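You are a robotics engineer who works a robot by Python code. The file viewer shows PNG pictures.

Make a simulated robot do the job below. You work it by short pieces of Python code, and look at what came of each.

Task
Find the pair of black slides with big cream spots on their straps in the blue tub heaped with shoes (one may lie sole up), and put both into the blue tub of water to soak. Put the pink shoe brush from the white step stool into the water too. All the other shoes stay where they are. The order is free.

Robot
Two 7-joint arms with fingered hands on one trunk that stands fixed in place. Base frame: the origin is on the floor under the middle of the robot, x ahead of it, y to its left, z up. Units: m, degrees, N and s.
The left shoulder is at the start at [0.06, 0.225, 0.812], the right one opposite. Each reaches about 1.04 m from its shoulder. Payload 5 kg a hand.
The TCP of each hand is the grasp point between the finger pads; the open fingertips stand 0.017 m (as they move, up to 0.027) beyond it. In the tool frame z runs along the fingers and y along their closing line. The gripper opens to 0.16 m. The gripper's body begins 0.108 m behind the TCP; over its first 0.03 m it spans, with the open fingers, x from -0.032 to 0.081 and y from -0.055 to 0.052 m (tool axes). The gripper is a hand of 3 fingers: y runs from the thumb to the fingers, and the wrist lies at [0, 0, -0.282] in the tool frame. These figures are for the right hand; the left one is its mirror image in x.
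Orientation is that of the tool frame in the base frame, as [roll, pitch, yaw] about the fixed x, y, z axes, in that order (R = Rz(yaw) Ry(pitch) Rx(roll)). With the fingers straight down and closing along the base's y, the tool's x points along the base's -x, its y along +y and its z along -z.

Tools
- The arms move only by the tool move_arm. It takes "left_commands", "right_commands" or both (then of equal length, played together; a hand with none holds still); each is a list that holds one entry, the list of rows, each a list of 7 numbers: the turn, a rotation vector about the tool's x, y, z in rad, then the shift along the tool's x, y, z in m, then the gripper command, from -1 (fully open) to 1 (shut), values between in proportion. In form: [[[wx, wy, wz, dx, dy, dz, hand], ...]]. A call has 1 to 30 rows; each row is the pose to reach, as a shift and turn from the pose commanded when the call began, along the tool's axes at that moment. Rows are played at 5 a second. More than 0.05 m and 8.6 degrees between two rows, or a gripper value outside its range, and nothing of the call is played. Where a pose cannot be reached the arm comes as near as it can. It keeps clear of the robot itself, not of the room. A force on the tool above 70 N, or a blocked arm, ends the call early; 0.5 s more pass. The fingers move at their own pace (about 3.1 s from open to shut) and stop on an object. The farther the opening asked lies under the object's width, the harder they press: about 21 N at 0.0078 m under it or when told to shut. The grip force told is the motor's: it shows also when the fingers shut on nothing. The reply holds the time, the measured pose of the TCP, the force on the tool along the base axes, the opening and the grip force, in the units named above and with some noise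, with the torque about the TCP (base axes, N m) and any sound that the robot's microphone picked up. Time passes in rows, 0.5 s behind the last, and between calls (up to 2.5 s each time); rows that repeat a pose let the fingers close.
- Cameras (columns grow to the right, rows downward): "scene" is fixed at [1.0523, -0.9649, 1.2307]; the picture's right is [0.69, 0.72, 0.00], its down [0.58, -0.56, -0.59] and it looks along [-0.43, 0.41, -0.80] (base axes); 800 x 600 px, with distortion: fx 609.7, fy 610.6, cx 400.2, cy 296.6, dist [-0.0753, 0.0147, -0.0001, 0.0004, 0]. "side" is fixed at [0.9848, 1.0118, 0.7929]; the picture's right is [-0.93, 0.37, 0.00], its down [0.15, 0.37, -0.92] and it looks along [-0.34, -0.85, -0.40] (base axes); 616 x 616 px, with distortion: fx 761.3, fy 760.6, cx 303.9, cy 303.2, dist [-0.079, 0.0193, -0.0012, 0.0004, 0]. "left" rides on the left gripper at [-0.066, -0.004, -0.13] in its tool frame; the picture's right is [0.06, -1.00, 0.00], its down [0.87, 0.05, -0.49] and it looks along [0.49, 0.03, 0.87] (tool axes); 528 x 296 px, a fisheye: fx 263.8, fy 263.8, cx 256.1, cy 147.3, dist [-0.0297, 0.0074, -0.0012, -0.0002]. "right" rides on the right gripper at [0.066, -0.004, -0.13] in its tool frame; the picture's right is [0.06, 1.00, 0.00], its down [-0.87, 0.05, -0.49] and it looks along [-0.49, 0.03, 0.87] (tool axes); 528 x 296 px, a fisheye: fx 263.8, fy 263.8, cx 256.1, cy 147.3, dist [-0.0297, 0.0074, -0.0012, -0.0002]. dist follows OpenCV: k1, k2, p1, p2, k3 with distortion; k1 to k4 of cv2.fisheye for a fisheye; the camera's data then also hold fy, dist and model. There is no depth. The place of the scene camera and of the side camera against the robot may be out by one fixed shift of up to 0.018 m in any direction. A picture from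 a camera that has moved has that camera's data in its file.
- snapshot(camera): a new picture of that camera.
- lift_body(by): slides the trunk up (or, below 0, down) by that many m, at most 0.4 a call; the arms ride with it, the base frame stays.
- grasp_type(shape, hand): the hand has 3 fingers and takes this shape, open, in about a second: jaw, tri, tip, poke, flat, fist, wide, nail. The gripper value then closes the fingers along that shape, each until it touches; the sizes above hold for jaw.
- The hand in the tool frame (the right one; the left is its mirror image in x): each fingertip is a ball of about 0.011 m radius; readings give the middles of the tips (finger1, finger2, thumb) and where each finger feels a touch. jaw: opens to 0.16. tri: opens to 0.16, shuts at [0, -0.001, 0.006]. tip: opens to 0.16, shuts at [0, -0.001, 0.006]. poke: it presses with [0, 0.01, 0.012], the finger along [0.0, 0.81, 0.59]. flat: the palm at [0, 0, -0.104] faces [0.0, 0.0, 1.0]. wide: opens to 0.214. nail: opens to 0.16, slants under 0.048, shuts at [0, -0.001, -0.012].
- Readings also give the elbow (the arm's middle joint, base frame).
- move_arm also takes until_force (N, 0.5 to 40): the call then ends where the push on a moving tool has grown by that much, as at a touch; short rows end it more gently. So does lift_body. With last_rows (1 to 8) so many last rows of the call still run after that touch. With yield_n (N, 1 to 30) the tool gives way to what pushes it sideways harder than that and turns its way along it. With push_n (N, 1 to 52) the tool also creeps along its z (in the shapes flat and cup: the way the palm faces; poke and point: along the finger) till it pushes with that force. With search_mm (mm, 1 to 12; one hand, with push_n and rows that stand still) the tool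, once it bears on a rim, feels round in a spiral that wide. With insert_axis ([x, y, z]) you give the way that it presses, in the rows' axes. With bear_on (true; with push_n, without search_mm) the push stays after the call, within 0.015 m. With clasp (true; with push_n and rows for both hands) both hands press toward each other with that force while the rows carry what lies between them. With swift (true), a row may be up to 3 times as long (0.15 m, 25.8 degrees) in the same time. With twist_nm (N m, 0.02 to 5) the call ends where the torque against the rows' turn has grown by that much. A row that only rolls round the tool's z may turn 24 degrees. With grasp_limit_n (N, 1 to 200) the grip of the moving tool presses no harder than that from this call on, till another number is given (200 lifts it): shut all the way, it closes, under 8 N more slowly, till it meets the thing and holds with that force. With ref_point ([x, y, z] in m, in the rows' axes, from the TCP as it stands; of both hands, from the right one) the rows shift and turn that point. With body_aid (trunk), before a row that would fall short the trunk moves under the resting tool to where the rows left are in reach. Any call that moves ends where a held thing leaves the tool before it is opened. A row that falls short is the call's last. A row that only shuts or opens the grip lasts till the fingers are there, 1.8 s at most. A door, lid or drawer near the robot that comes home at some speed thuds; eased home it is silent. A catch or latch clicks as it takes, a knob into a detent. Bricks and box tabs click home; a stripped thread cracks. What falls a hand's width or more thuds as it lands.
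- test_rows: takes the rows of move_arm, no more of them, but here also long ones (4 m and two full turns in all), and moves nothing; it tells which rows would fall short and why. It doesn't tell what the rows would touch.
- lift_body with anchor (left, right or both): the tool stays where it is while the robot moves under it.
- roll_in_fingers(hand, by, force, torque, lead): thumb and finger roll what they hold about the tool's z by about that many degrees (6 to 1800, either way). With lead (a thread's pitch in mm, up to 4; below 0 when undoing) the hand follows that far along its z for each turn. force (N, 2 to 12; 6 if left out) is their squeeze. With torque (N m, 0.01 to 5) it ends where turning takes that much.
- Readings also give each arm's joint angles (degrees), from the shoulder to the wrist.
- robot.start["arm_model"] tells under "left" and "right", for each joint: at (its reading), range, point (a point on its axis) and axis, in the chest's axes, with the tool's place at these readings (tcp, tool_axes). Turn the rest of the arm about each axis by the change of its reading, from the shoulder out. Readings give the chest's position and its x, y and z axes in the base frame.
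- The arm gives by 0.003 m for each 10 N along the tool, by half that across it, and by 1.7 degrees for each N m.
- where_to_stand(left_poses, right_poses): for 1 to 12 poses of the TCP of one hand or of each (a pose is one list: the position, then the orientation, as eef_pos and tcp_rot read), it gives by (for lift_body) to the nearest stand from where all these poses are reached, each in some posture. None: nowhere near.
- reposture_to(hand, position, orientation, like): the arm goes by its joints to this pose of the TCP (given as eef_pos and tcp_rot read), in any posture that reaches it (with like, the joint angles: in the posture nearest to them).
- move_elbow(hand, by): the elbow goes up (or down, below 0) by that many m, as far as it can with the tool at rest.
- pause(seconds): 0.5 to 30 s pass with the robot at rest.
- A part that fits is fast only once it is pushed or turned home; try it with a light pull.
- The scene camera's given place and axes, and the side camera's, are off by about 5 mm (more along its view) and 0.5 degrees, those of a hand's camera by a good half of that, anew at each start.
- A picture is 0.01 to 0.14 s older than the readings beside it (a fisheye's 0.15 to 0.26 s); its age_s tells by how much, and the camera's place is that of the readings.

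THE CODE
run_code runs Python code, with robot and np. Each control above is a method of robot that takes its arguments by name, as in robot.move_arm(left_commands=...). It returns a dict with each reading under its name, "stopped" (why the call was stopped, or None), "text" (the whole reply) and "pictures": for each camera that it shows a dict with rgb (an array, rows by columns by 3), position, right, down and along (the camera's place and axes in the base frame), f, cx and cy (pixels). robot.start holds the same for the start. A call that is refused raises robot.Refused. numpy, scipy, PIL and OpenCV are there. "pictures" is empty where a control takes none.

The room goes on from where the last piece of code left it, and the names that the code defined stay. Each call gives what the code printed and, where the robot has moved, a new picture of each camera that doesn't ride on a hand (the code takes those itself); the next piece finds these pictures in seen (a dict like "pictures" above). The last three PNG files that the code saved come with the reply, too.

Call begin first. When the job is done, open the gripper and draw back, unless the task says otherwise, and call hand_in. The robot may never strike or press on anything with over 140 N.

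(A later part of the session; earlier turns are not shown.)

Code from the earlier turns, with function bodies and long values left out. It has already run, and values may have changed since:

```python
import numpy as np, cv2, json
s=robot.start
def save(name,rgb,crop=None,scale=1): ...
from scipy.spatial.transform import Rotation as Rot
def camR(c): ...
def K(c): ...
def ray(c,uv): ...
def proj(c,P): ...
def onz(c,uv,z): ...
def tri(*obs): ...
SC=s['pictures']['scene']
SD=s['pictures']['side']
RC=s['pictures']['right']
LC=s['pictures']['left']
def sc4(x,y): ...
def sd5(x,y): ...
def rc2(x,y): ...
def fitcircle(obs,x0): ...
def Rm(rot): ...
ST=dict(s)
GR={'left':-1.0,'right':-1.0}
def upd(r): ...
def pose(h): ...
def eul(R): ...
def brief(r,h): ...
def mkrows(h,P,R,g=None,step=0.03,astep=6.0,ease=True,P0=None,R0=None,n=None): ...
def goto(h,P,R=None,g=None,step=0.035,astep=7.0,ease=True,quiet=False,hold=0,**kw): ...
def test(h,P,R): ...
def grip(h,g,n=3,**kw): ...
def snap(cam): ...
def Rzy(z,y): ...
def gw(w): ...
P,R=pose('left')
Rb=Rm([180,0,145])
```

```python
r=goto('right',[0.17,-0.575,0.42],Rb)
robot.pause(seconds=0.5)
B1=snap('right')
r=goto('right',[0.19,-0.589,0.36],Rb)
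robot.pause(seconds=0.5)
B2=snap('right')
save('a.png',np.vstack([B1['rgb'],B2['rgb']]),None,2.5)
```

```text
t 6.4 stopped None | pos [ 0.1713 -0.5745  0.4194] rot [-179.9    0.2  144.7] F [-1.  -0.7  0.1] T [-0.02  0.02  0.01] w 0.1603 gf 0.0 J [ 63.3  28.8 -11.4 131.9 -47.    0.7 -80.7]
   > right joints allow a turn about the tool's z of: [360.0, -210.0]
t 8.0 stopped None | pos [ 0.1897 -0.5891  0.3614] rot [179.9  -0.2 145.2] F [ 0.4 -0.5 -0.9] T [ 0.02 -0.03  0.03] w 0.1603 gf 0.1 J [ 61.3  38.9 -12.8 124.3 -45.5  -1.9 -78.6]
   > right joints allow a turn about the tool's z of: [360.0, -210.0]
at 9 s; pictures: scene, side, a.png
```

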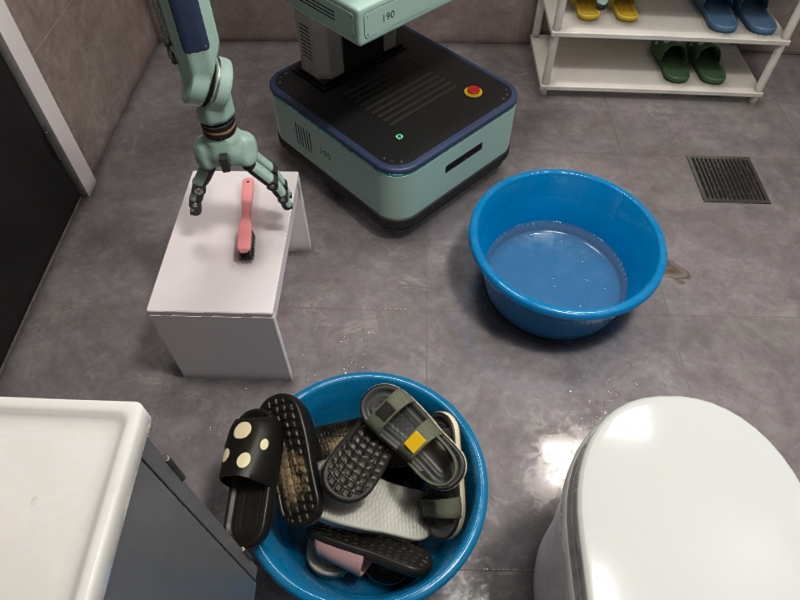

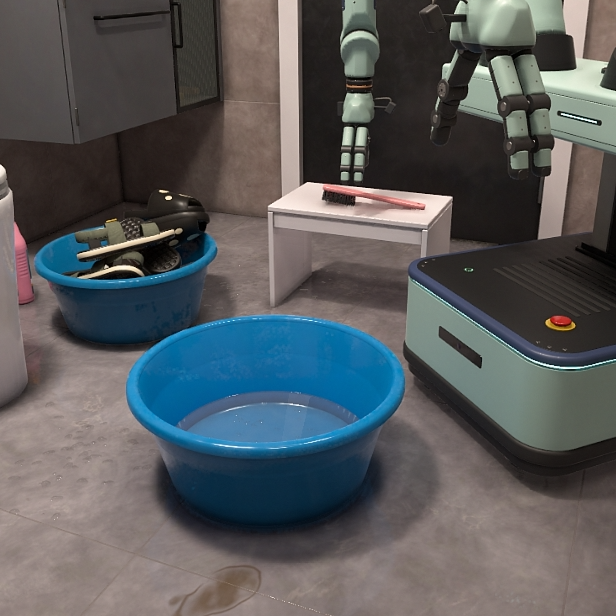

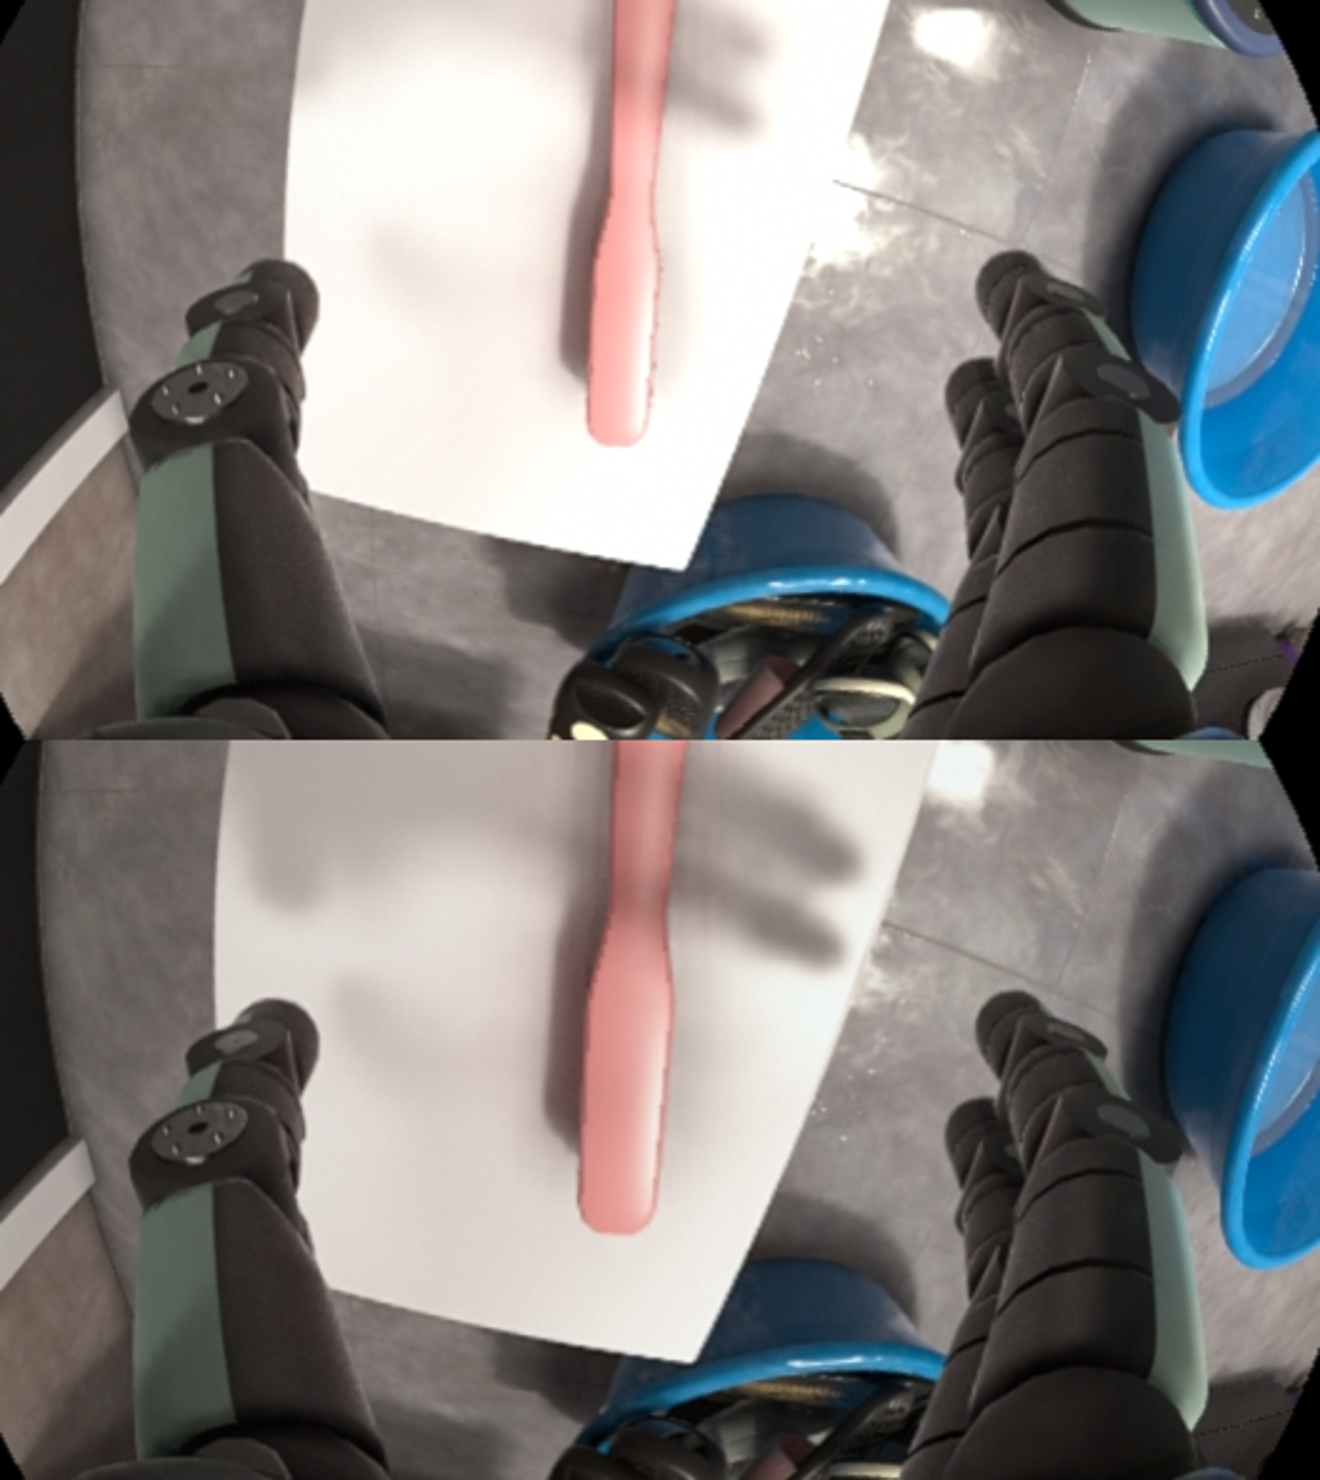

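```python
def u1(x,y,k=2.5): return ((x+.5)/k-.5,(y+.5)/k-.5)
def u2(x,y,k=2.5): return ((x+.5)/k-.5,(y+.5)/k-.5-296)
print('head end',tri((B1,u1(617,445)),(B2,u2(615,1234)),(RC,rc2(568,1047))))
print('neck',tri((B1,u1(631,208)),(B2,u2(637,925)),(RC,rc2(680,918))))
print('corner',tri((B1,u1(683,571)),(B2,u2(695,1363)),(RC,rc2(499,1106))))
for z in (0.29,0.30,0.31):
  print(z,[onz(B2,u2(*p),z) for p in [(609,925),(666,925),(613,745),(686,745),(584,1050),(670,1050),(615,1234)]])
S1=seen['scene'];D1=seen['side']
for h in ('right','left'):
    P,R=pose(h);T=P+np.array(ST[h+'_fingertips'])@R.T
    print(T,proj(S1,T),proj(D1,T),proj(B2,T)*2.5+[0,740])
save('a.png',D1['rgb'],(310,120,440,220),8)
save('b.png',S1['rgb'],(170,140,310,280),7)
```

```text
head end (array([ 0.254 , -0.6375,  0.3173]), [0.0006, 0.0005, 0.0002])
neck (array([ 0.1709, -0.5784,  0.292 ]), [0.0028, 0.0015, 0.0043])
corner (array([ 0.3906, -0.6768,  0.2657]), [0.0008, 0.0007, 0.0005])
0.29 [array([ 0.1679, -0.5872,  0.29  ]), array([ 0.1771, -0.572 ,  0.29  ]), array([ 0.1201, -0.5562,  0.29  ]), array([ 0.1311, -0.5378,  0.29  ]), array([ 0.1999, -0.6173,  0.29  ]), array([ 0.2149, -0.5926,  0.29  ]), array([ 0.2728, -0.6511,  0.29  ])]
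0.3 [array([ 0.1661, -0.5855,  0.3   ]), array([ 0.1749, -0.5711,  0.3   ]), array([ 0.1207, -0.5562,  0.3   ]), array([ 0.1312, -0.5386,  0.3   ]), array([ 0.1965, -0.6141,  0.3   ]), array([ 0.2108, -0.5907,  0.3   ]), array([ 0.2658, -0.6463,  0.3   ])]
0.31 [array([ 0.1644, -0.5839,  0.31  ]), array([ 0.1727, -0.5702,  0.31  ]), array([ 0.1213, -0.5561,  0.31  ]), array([ 0.1313, -0.5395,  0.31  ]), array([ 0.1932, -0.611 ,  0.31  ]), array([ 0.2067, -0.5888,  0.31  ]), array([ 0.2589, -0.6415,  0.31  ])]
[[ 0.2289 -0.5071  0.3551]
 [ 0.2538 -0.5242  0.356 ]
 [ 0.1369 -0.6645  0.3564]] [[284.4748 192.2066]
 [285.0907 202.2133]
 [194.8774 206.9777]] [[364.0604 183.1876]
 [350.9323 182.0549]
 [369.5555 164.3718]] [[ 997.0704 1043.9825]
 [ 967.3712 1147.0379]
 [ 276.9156 1056.8904]]
[[0.4644 0.3599 0.5958]
 [0.4338 0.3604 0.5947]
 [0.4485 0.1759 0.5964]] [[649.7613 -21.1087]
 [637.9116 -25.6663]
 [596.3771   3.3042]] [[527.8155 175.0176]
 [550.881  173.749 ]
 [449.2769 140.9442]] [[1704.7177  979.6686]
 [1707.1371  950.4546]
 [1707.1334 1049.2126]]
at 9 s; pictures: a.png, b.png
```

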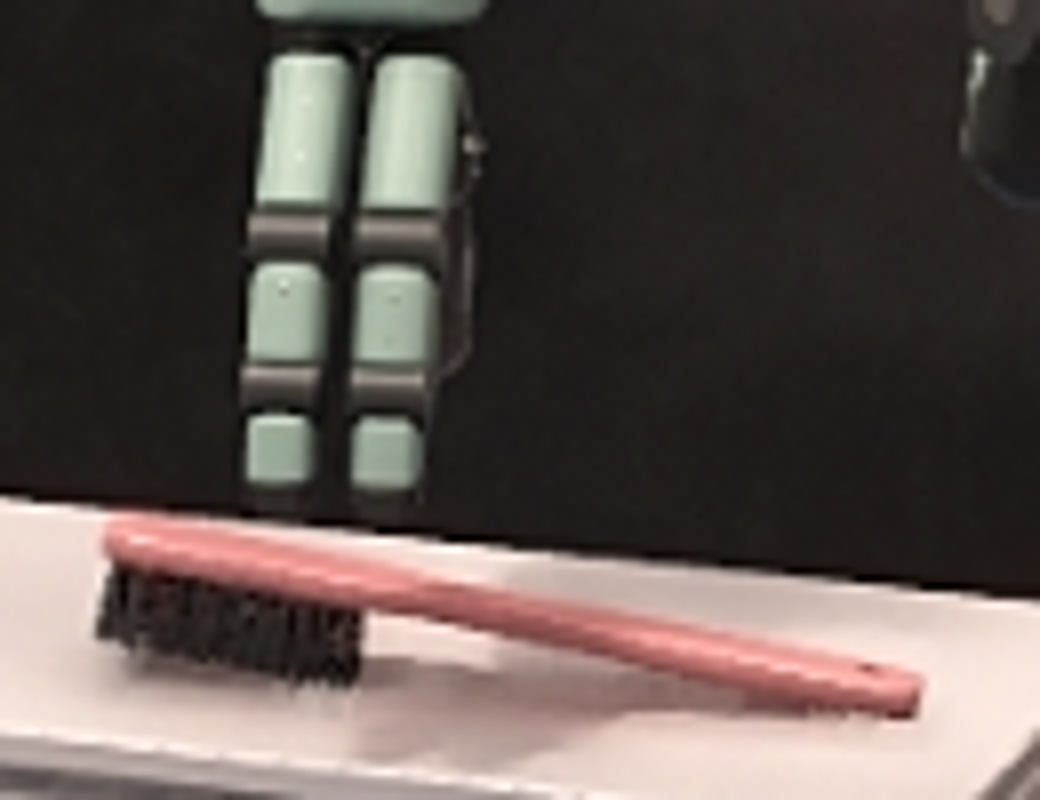

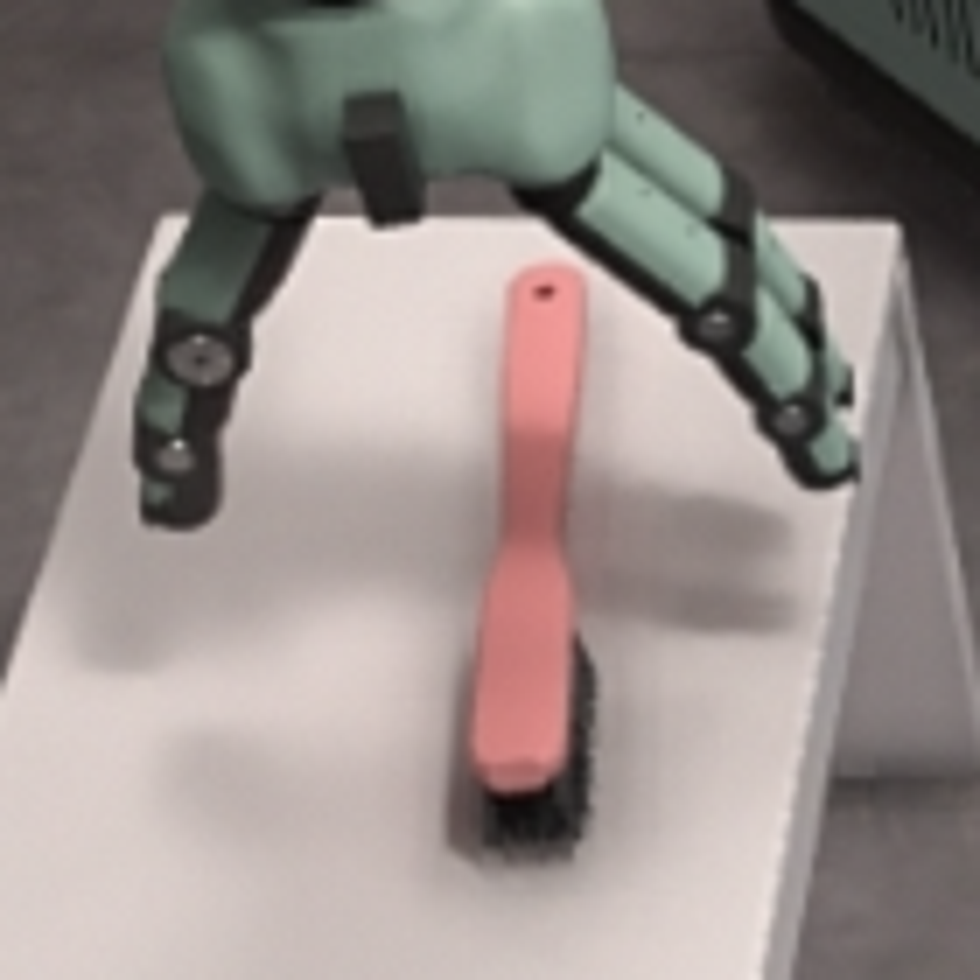

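```python
r=goto('right',[0.200,-0.5985,0.345],Rb,g=gw(0.07),hold=6)
r=goto('right',[0.200,-0.5985,0.302],Rb,until_force=4)
B3=snap('right')
r=grip('right',1,n=4,grasp_limit_n=15)
print(r['text'])
B4=snap('right')
save('a.png',np.vstack([B3['rgb'],B4['rgb']]),None,2)
```

```text
t 10.4 stopped None | pos [ 0.2008 -0.5996  0.3441] rot [-180.     0.1  145.2] F [-0.2 -0.1  0.1] T [-0.02  0.01 -0.02] w 0.0745 gf 1.8 J [ 61.6  41.5 -12.  121.2 -45.3  -1.6 -78.2]
   > right joints allow a turn about the tool's z of: [360.0, -210.0]
t 12.5 stopped None | pos [ 0.1964 -0.5976  0.302 ] rot [-180.     0.1  145.2] F [ 0.7 -0.9 -0.6] T [ 0.02  0.   -0.03] w 0.0697 gf 0.1 J [ 59.7  48.2 -15.3 118.1 -42.8  -6.8 -76.6]
   > right joints allow a turn about the tool's z of: [360.0, -200.0]
t 15.0 stopped None | pos [ 0.1967 -0.5978  0.3022] rot [-180.     0.1  145.2] F [-0.1  0.5 -0.9] T [0.02 0.01 0.  ] w 0.0238 gf 10.6 J [ 59.6  48.2 -15.4 118.1 -42.8  -6.9 -76.5]
   > right_touch: [[0.0094, 0.0144, 0.0059], [-0.0144, 0.0152, 0.0058], [-0.0009, -0.0134, 0.0063]]
   > right joints allow a turn about the tool's z of: [360.0, -200.0]
time_s: 15.0
left_eef_pos: [0.4487, 0.269, 0.6015]
left_tcp_rot: [-179.9, 0.0, 180.0]
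left_force: [0.1, -0.3, 0.0]
left_mean force: [0.16, 0.0, -0.06]
left_ft_torque: [0.03, -0.01, 0.01]
left_gripper_width: 0.1601
left_gripper_force: 0.0
left_shape: jaw
left_fingertips: [[-0.0157, 0.0909, 0.0055], [0.0149, 0.0914, 0.0066], [0.0002, -0.0931, 0.0053]]
left_joint angles: [-25.8, 23.0, -33.2, 129.0, -24.2, 35.3, 88.9]
left_elbow: [0.2354, 0.2901, 1.1675]
right_eef_pos: [0.1967, -0.5978, 0.3022]
right_tcp_rot: [-180.0, 0.1, 145.2]
right_force: [-0.1, 0.5, -0.9]
right_mean force: [-0.12, -0.04, 0.0]
right_ft_torque: [0.02, 0.01, 0.0]
right_gripper_width: 0.0238
right_gripper_force: 10.6
right_shape: jaw
right_fingertips: [[0.015, 0.0211, 0.0057], [-0.015, 0.0238, 0.0053], [-0.0004, -0.0236, 0.0051]]
right_touch: [[0.0094, 0.0144, 0.0059], [-0.0144, 0.0152, 0.0058], [-0.0009, -0.0134, 0.0063]]
right_joint angles: [59.6, 48.2, -15.4, 118.1, -42.8, -6.9, -76.5]
right_elbow: [0.2128, -0.5733, 0.9408]
right joints allow a turn about the tool's z of: [360.0, -200.0]
trunk travel left (down, up): [-0.2, 0.39]
chest position: [0.0007, 0.0005, 0.8112]
chest axes: [[1.0, 0.0, -0.0001], [0.0, 1.0, 0.0001], [0.0001, -0.0001, 1.0]]
at 15 s; pictures: scene, side, a.png
```

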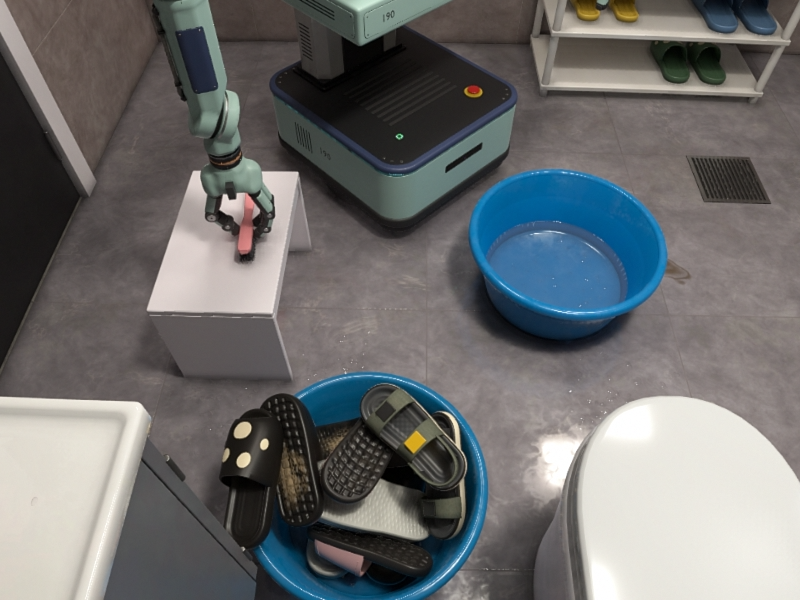

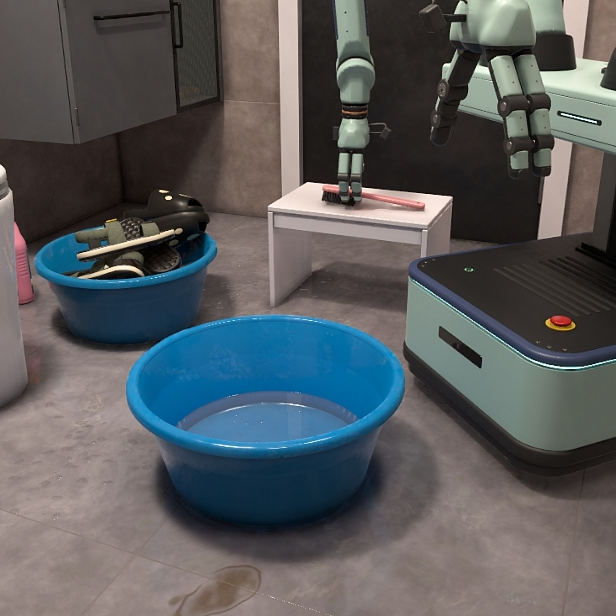

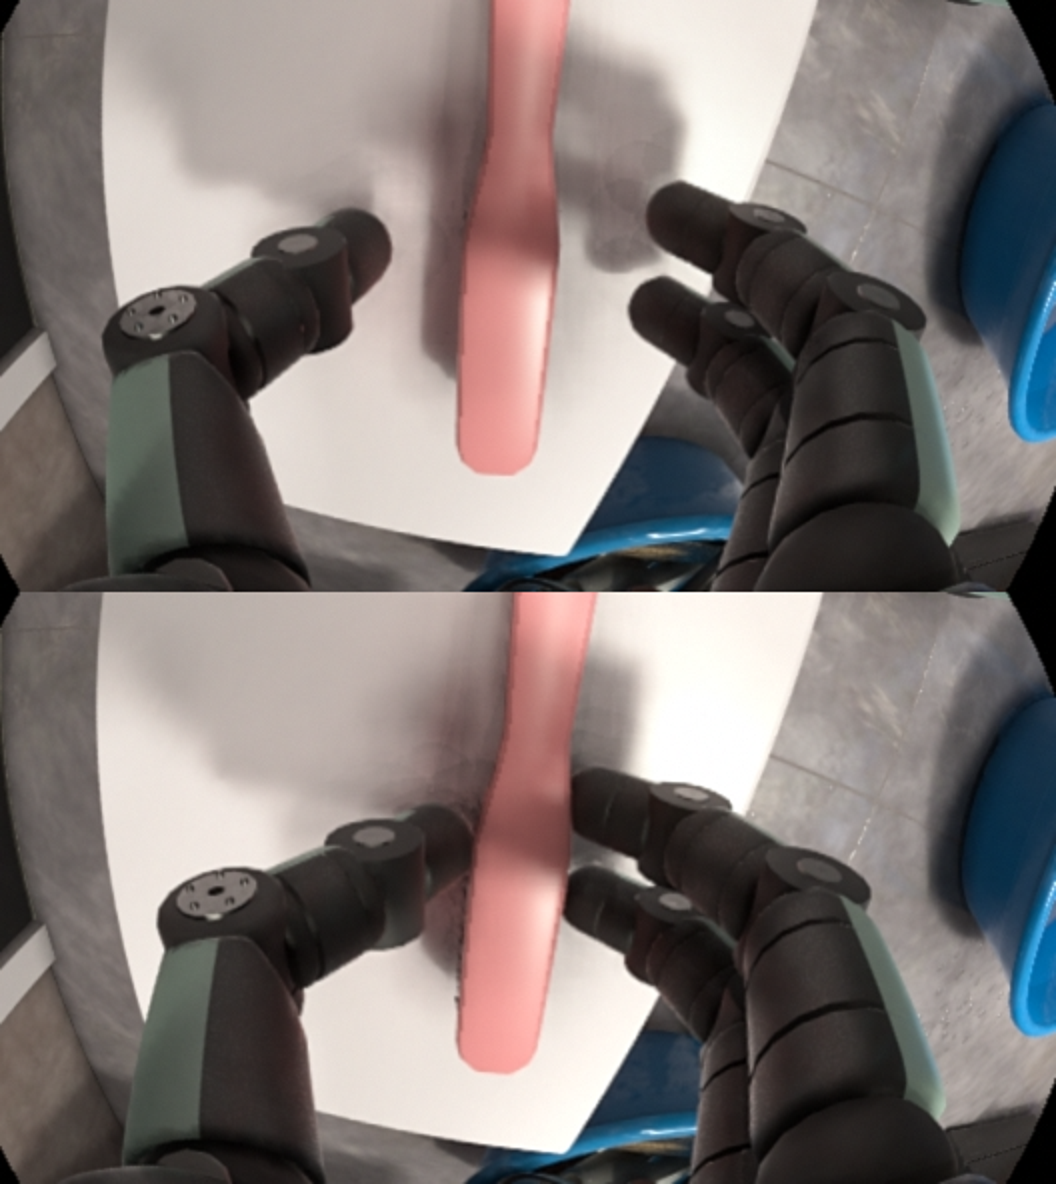

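```python
P,R=pose('right')
r=goto('right',P+[0,0,0.03],Rb,step=0.012)
r=goto('right',P+[0,0,0.16],Rb)
B5=snap('right'); save('a.png',B5['rgb'],None,2)
TUB=np.array([0.625,-0.031])
a=np.radians(20);U=np.array([np.cos(a),np.sin(a)])
Rt=Rm([180,0,200])
test('right',[*(TUB+0.05*U),0.46],Rt)
print(robot.where_to_stand(right_poses=[[*(TUB+0.05*U),0.04,180,0,-160]])['text'])
```

```text
t 16.3 stopped None | pos [ 0.1988 -0.5959  0.3336] rot [179.8  -0.2 144.8] F [ 0.6 -0.4  0.1] T [0. 0. 0.] w 0.0235 gf 13.9 J [ 60.5  43.5 -13.2 120.5 -44.7  -2.9 -77. ]
   > right_touch: [[0.0096, 0.0142, 0.0052], [-0.0148, 0.0152, 0.0052], [-0.001, -0.0141, 0.0065]]
   > right joints allow a turn about the tool's z of: [360.0, -210.0]
t 18.0 stopped None | pos [ 0.1972 -0.5972  0.4631] rot [-179.7   -0.1  144.7] F [0.4 0.8 0.1] T [-0.01 -0.01  0.02] w 0.0231 gf 15.2 J [ 73.4  23.    4.4 128.3 -46.3  15.2 -87.9]
   > right_touch: [[0.0111, 0.014, 0.0049], [-0.0144, 0.0146, 0.0065], [-0.0005, -0.0141, 0.0073]]
   > right joints allow a turn about the tool's z of: [360.0, -100.0]
every row is in reach
right fingertips at the last pose, as now bent (base frame): [[0.649, 0.0, 0.453], [0.676, 0.013, 0.453], [0.678, -0.035, 0.454]]
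by: -0.2
at 18 s; pictures: scene, side, a.png
```

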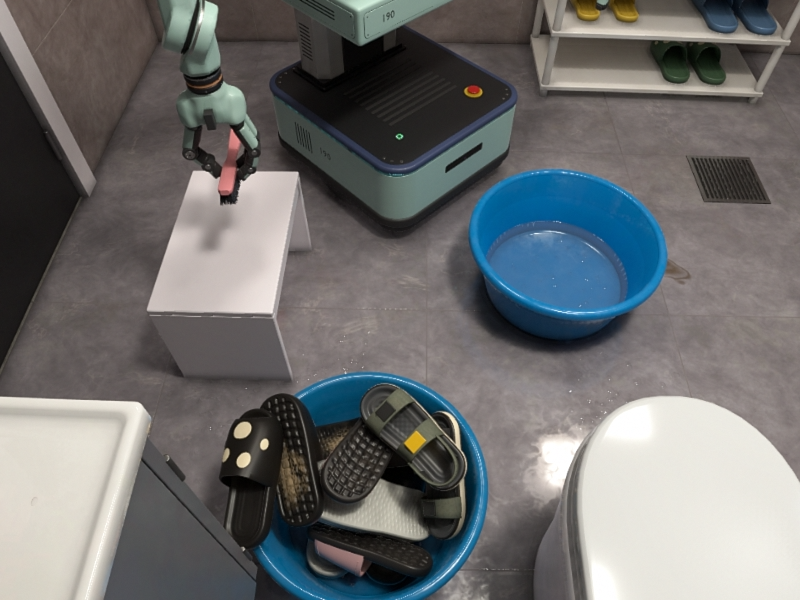

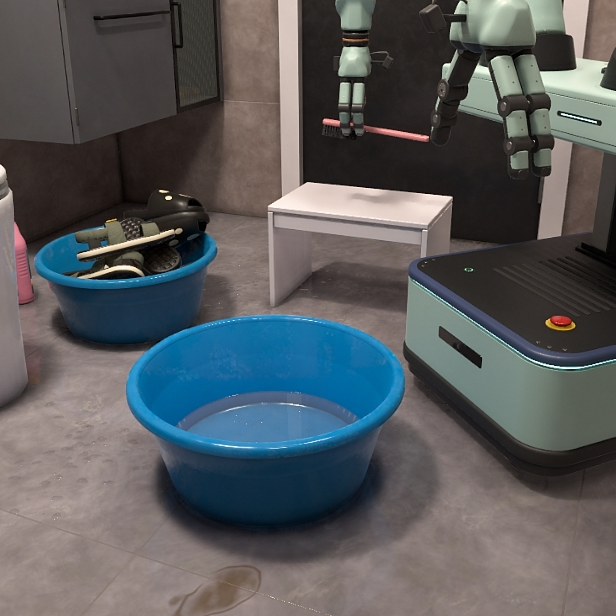

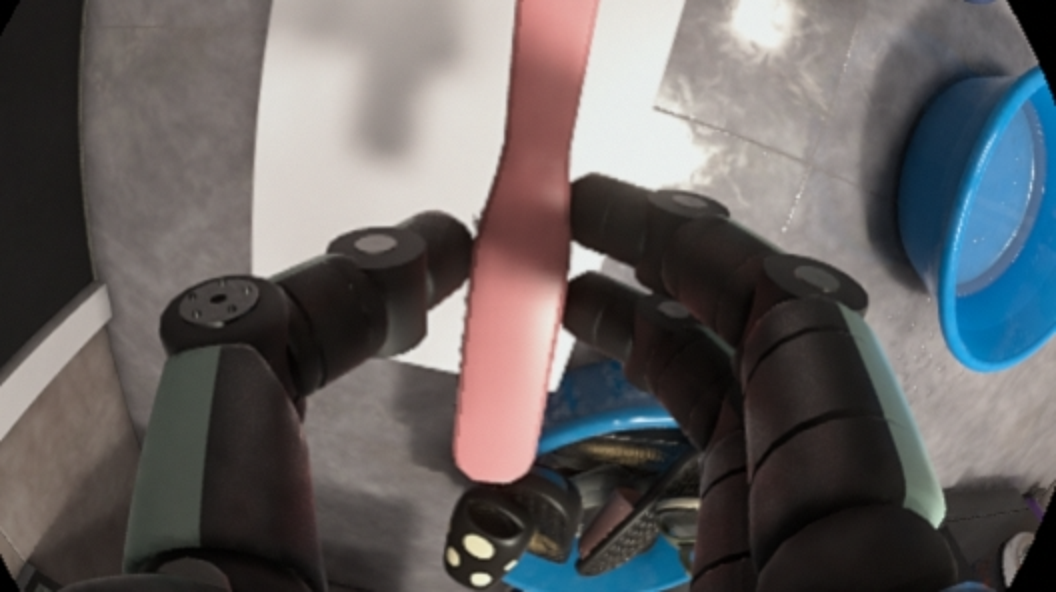

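```python
r=goto('right',[0.52,-0.42,0.46],Rm([180,0,172]))
r=goto('right',[*(TUB+0.05*U),0.46],Rt)
r=upd(robot.lift_body(by=-0.2)); brief(r,'right'); print(r['chest position'],r['left_eef_pos'])
B6=snap('right'); save('a.png',B6['rgb'],None,2)
```

```text
t 21.6 stopped None | pos [ 0.519  -0.4201  0.4581] rot [179.8   0.2 172.2] F [-0.2 -0.6 -0.6] T [0.01 0.01 0.  ] w 0.0232 gf 15.0 J [ 29.5  40.1   6.6 109.1 -56.5  35.8 -75. ]
   > right_touch: [[0.0114, 0.0146, 0.0062], [-0.0153, 0.0149, 0.0053], [-0.0006, -0.0146, 0.0072]]
   > right joints allow a turn about the tool's z of: [360.0, -100.0]
t 25.8 stopped None | pos [ 0.6743 -0.0146  0.4583] rot [-179.9   -0.1 -160. ] F [-0.1  0.3 -0.2] T [0. 0. 0.] w 0.0233 gf 14.7 J [ -7.7  69.   14.1  73.6 -59.7  61.2 -81.6]
   > right_touch: [[0.012, 0.0138, 0.0054], [-0.0149, 0.0142, 0.0062], [-0.0009, -0.0152, 0.0068]]
   > right joints allow a turn about the tool's z of: [340.0, -90.0]
t 28.8 stopped None | pos [ 0.6737 -0.014   0.2595] rot [-179.9    0.  -160. ] F [ 0.1  0.3 -0.3] T [ 0.01 -0.04 -0.01] w 0.0233 gf 15.1 J [ -7.5  69.   14.6  73.6 -60.2  61.4 -81.5]
   > right_touch: [[0.0121, 0.0131, 0.006], [-0.015, 0.0145, 0.0052], [-0.0012, -0.0152, 0.0068]]
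[-0.0009, 0.0, 0.6126] [0.4485, 0.2703, 0.4014]
at 29 s; pictures: scene, side, a.png
```

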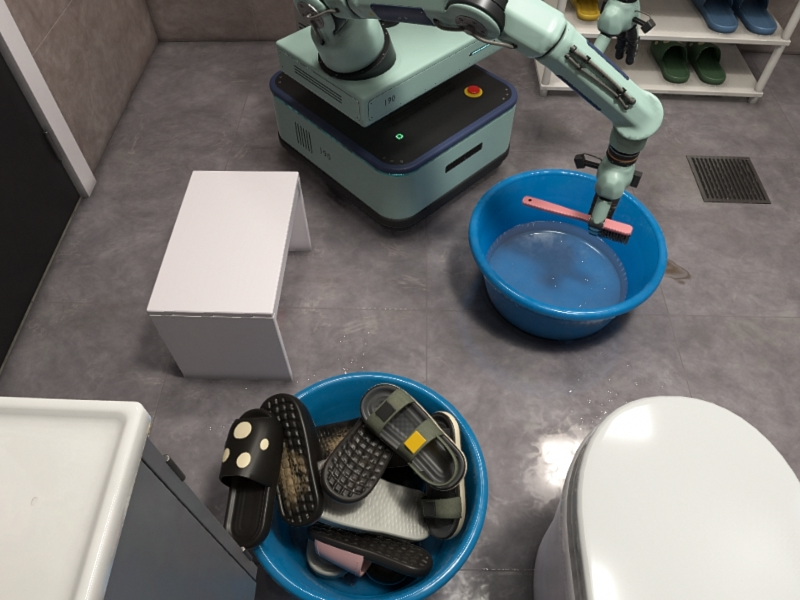

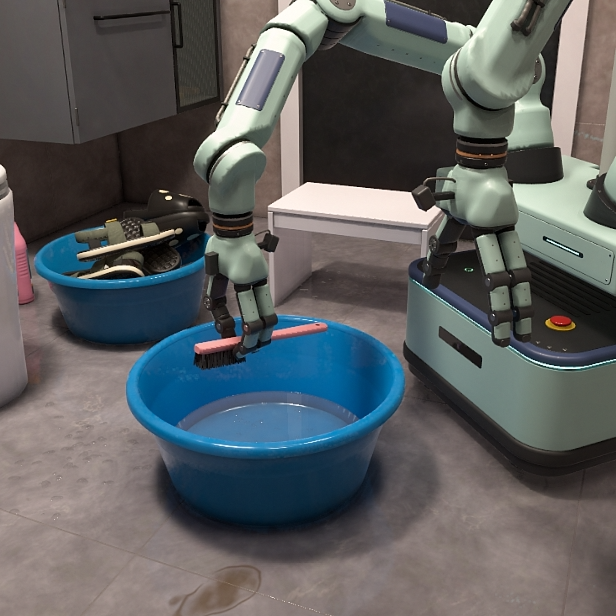

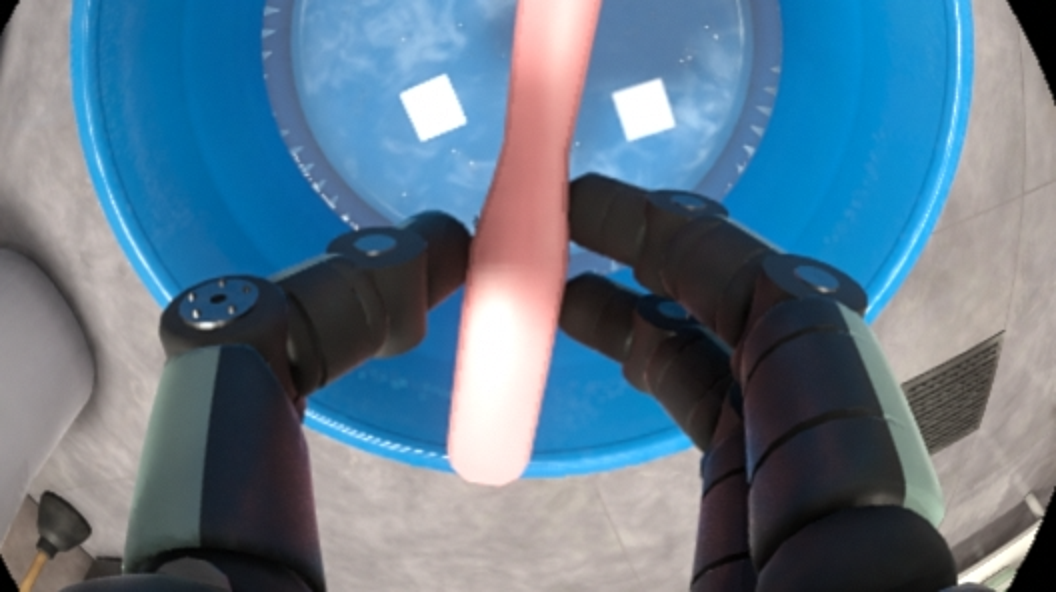

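```python
SHIFT=np.array([0.012,-0.002,0.006])
def fix(c):
    c=dict(c); c['position']=np.array(c['position'])-SHIFT; return c
h2=lambda x,y:((x+.5)/2-.5,(y+.5)/2-.5)
print('rim',fitcircle([(B6,[h2(71,50),h2(973,50),h2(100,200),h2(940,200),h2(560,478),h2(400,460),h2(660,460)]),(LC,[(62,40),(361,40),(210,190),(300,155),(80,115)])],[0.6,0,0.2,0.22]))
print('water',fitcircle([(B6,[h2(263,50),h2(782,50),h2(300,170),h2(745,175),h2(600,268)]),(LC,[(124,40),(307,35),(215,129),(280,100),(150,100)])],[0.6,0,0.05,0.17]))
print('hole',tri((fix(seen['scene']),(529,201)),(fix(seen['side']),(319,325))),'head',tri((fix(seen['scene']),(631,230)),(fix(seen['side']),(196,347))))
test('right',[*(TUB+0.05*U),0.035],Rt)
```

```text
rim (array([ 0.6239, -0.0272,  0.1787,  0.232 ]), np.float64(0.008292688145307536))
water (array([ 0.6221, -0.0292,  0.0414,  0.1778]), np.float64(0.009356231280048366))
hole (array([ 0.5182, -0.0587,  0.2385]), [0.0031, 0.0031]) head (array([0.7437, 0.0036, 0.2698]), [0.0008, 0.0008])
every row is in reach
right fingertips at the last pose, as now bent (base frame): [[0.65, -0.001, 0.029], [0.677, 0.011, 0.03], [0.679, -0.037, 0.03]]
at 29 s; pictures: scene, side
```

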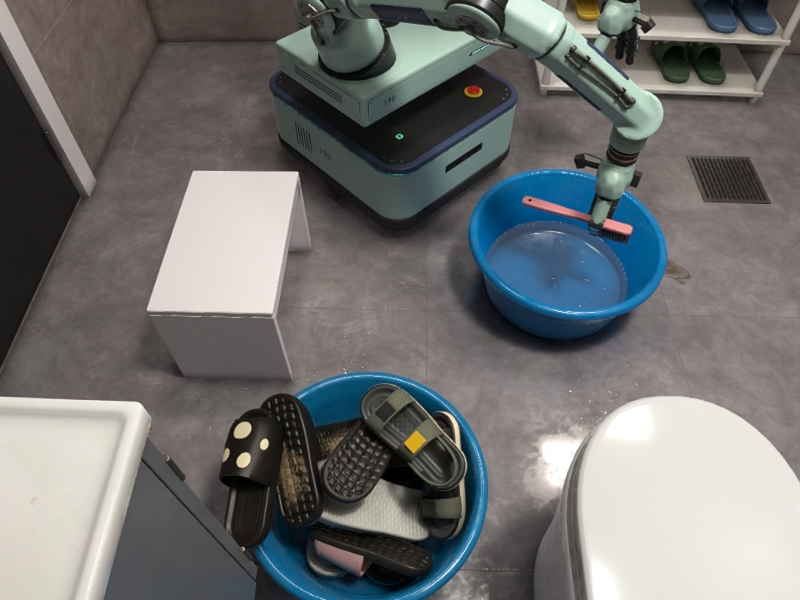

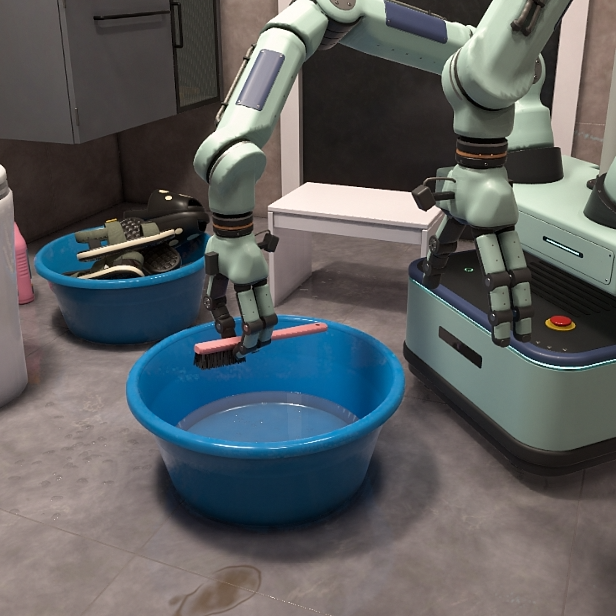

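```python
TUB=np.array([0.623,-0.029])
XY=TUB+0.048*U
r=goto('right',[*XY,0.075],Rt)
r=goto('right',[*XY,0.036],Rt,step=0.006,until_force=2.5)
B7=snap('right'); save('a.png',B7['rgb'],None,2)
```

```text
t 30.8 stopped None | pos [ 0.6677 -0.0128  0.0743] rot [-179.9   -0.1 -160.1] F [-0.1 -0.4 -0.5] T [0.01 0.   0.  ] w 0.0233 gf 14.7 J [ -4.8  89.3  10.6  60.2 -61.1  50.8 -79. ]
   > right_touch: [[0.0118, 0.0135, 0.0061], [-0.0155, 0.0142, 0.0052], [-0.0009, -0.0154, 0.0069]]
   > right joints allow a turn about the tool's z of: [310.0, -90.0]
t 33.2 stopped None | pos [ 0.6663 -0.0138  0.0378] rot [-179.9   -0.1 -160.1] F [-0.2 -0.2  0.8] T [ 0.02  0.01 -0.01] w 0.0233 gf 14.6 J [ -4.2  94.4  10.3  54.6 -60.8  50.2 -80.6]
   > right_touch: [[0.0126, 0.0134, 0.0062], [-0.0146, 0.0149, 0.0056], [-0.0014, -0.0139, 0.0075]]
   > right joints allow a turn about the tool's z of: [310.0, -90.0]
at 33 s; pictures: scene, side, a.png
```

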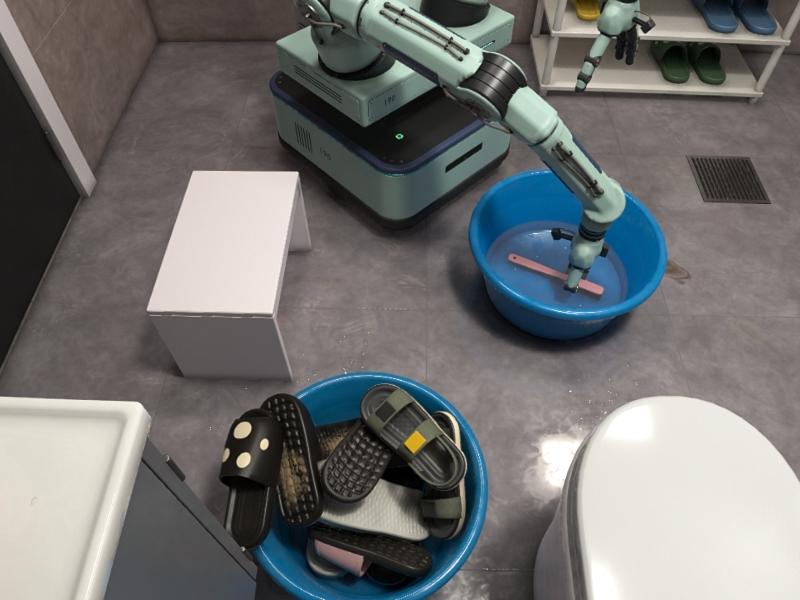

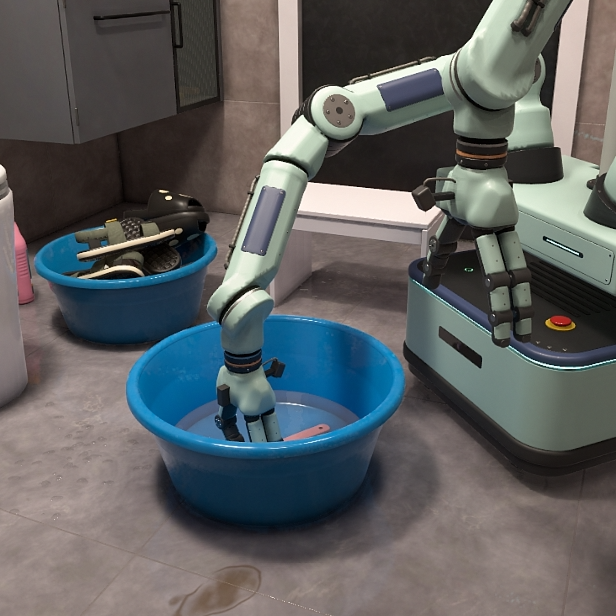

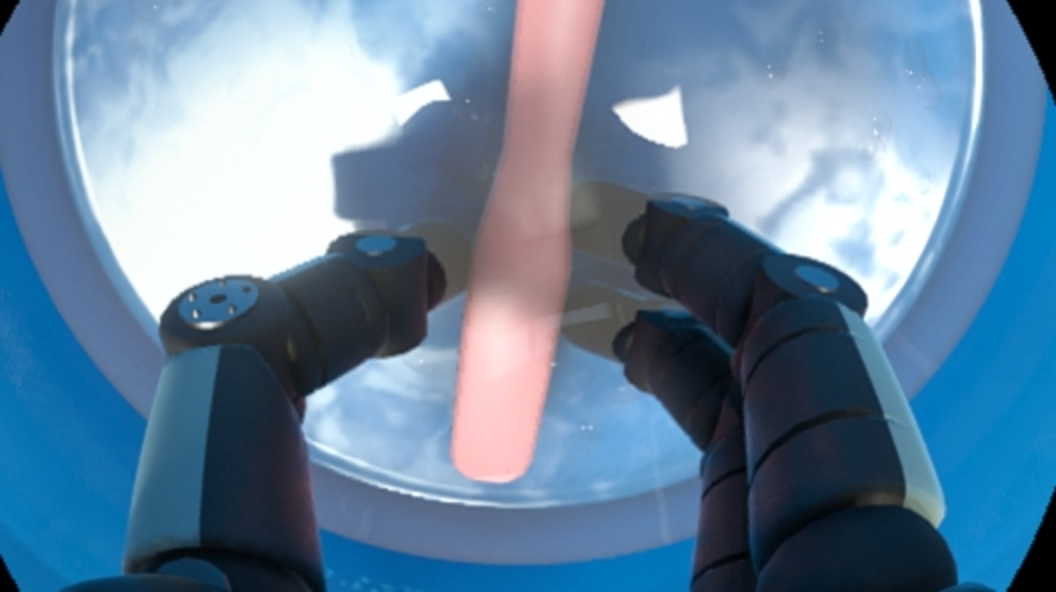

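```python
r=grip('right',gw(0.06),n=3)
r=goto('right',[*XY,0.10],Rt,step=0.015)
r=goto('right',[*(TUB+0.03*U),0.32],Rt)
robot.pause(seconds=1)
B8=snap('right'); save('a.png',B8['rgb'],None,2)
```

```text
t 34.6 stopped None | pos [ 0.6661 -0.0137  0.0375] rot [-180.    -0.1 -160. ] F [ 0.5 -0.7  1. ] T [-0.01  0.01  0.01] w 0.0598 gf 0.1 J [ -4.2  94.4  10.3  54.6 -60.9  50.2 -80.6]
   > right joints allow a turn about the tool's z of: [310.0, -90.0]
t 36.5 stopped None | pos [ 0.6695 -0.0126  0.1004] rot [-179.9   -0.1 -160.1] F [ 0.5  0.2 -0.4] T [ 0.02 -0.05 -0.01] w 0.0596 gf 0.0 J [ -4.8  86.4  12.1  62.7 -62.7  52.4 -78.3]
   > right joints allow a turn about the tool's z of: [320.0, -90.0]
t 38.9 stopped None | pos [ 0.6495 -0.0192  0.3188] rot [ 179.8    0.2 -160. ] F [ 0.7 -0.2 -1.1] T [-0.02 -0.02  0.  ] w 0.0596 gf 0.1 J [ -8.4  60.7  15.1  81.5 -58.3  62.1 -80.5]
   > right joints allow a turn about the tool's z of: [350.0, -90.0]
at 40 s; pictures: scene, side, a.png
```

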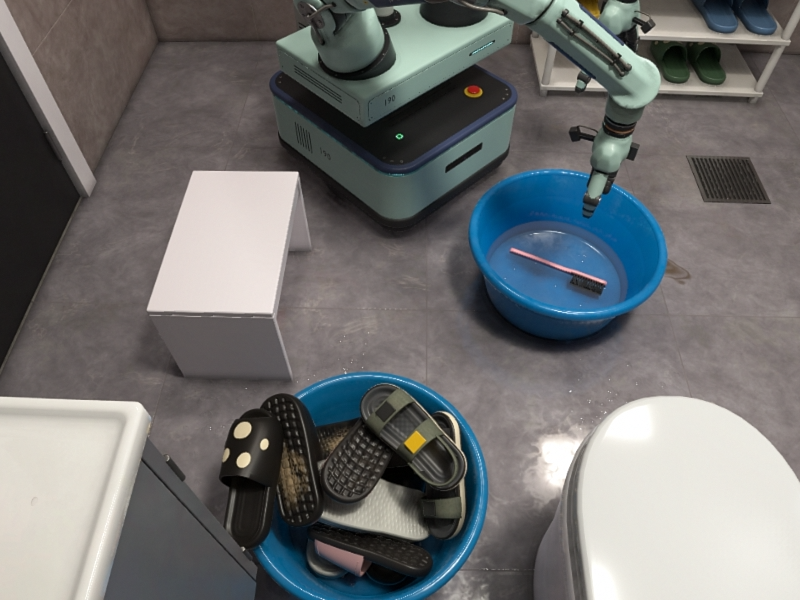

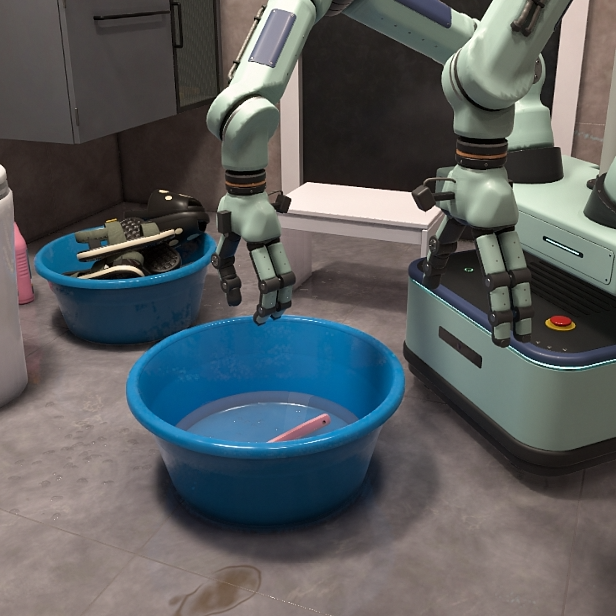

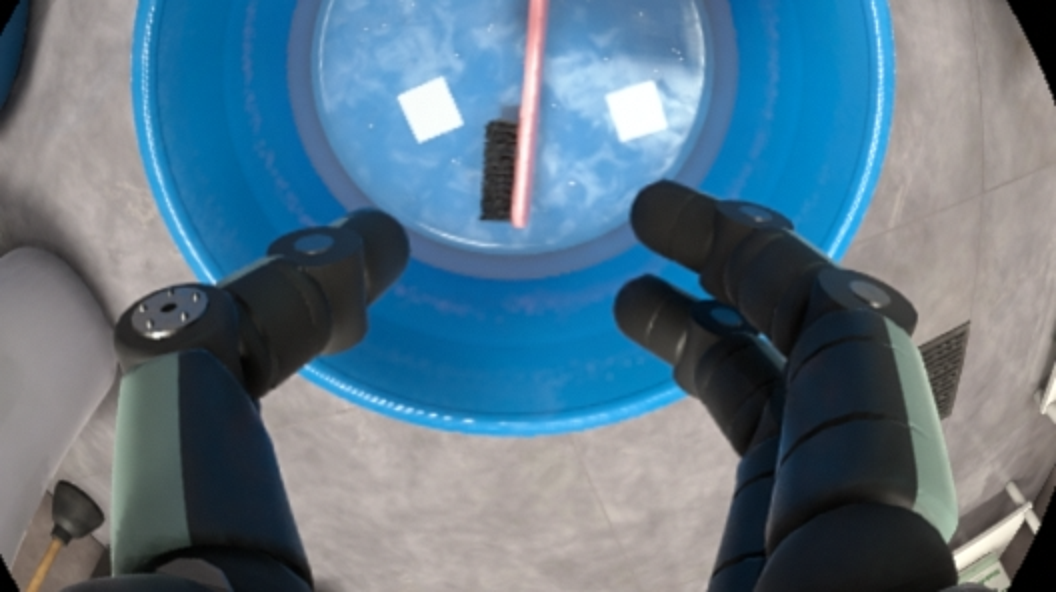

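```python
r=goto('right',[0.62,-0.30,0.43],Rm([180,0,175]),g=-1)
r=goto('right',[0.62,-0.66,0.43],Rm([180,0,125]))
robot.pause(seconds=0.5); V1=snap('right')
r=goto('right',[0.52,-0.78,0.40],Rm([180,0,135]))
robot.pause(seconds=0.5); V2=snap('right')
r=goto('right',[0.42,-0.86,0.38],Rm([180,0,170]))
robot.pause(seconds=0.5); V3=snap('right')
save('a.png',V1['rgb'],None,2.5);save('b.png',V2['rgb'],None,2.5);save('c.png',V3['rgb'],None,2.5)
```

```text
t 43.1 stopped None | pos [ 0.6233 -0.3013  0.4299] rot [180.    0.  175.4] F [ 0.5 -0.7 -0.8] T [ 0.03  0.04 -0.02] w 0.1601 gf 0.0 J [ 12.4  35.5  12.5  93.2 -51.4  65.7 -85.4]
   > right joints allow a turn about the tool's z of: [360.0, -90.0]
t 46.7 stopped None | pos [ 0.6176 -0.6583  0.4296] rot [-179.8   -0.1  124.9] F [ 0.6 -0.6 -0.8] T [0.   0.01 0.04] w 0.1601 gf 0.0 J [ 33.8  46.3   0.1  51.4 -42.5  85.4 -89.5]
   > right joints allow a turn about the tool's z of: [330.0, -90.0]
t 49.1 stopped None | pos [ 0.5205 -0.7799  0.3993] rot [179.6   0.  134.8] F [-0.1 -0.2  0. ] T [-0.03  0.    0.03] w 0.1601 gf 0.2 J [  49.1   47.7    4.3   46.5  -42.    85.2 -112.8]
   > right joints allow a turn about the tool's z of: [320.0, -60.0]
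t 51.7 stopped None | pos [ 0.4187 -0.8594  0.3813] rot [-179.8   -0.1  170. ] F [-0.2 -0.4 -0.6] T [-0.03  0.01  0.  ] w 0.1601 gf 0.0 J [  61.4   49.1    9.2   42.4  -44.    86.1 -158.3]
   > right joints allow a turn about the tool's z of: [360.0, -10.0]
at 52 s; pictures: scene, side, a.png, b.png, c.png
```

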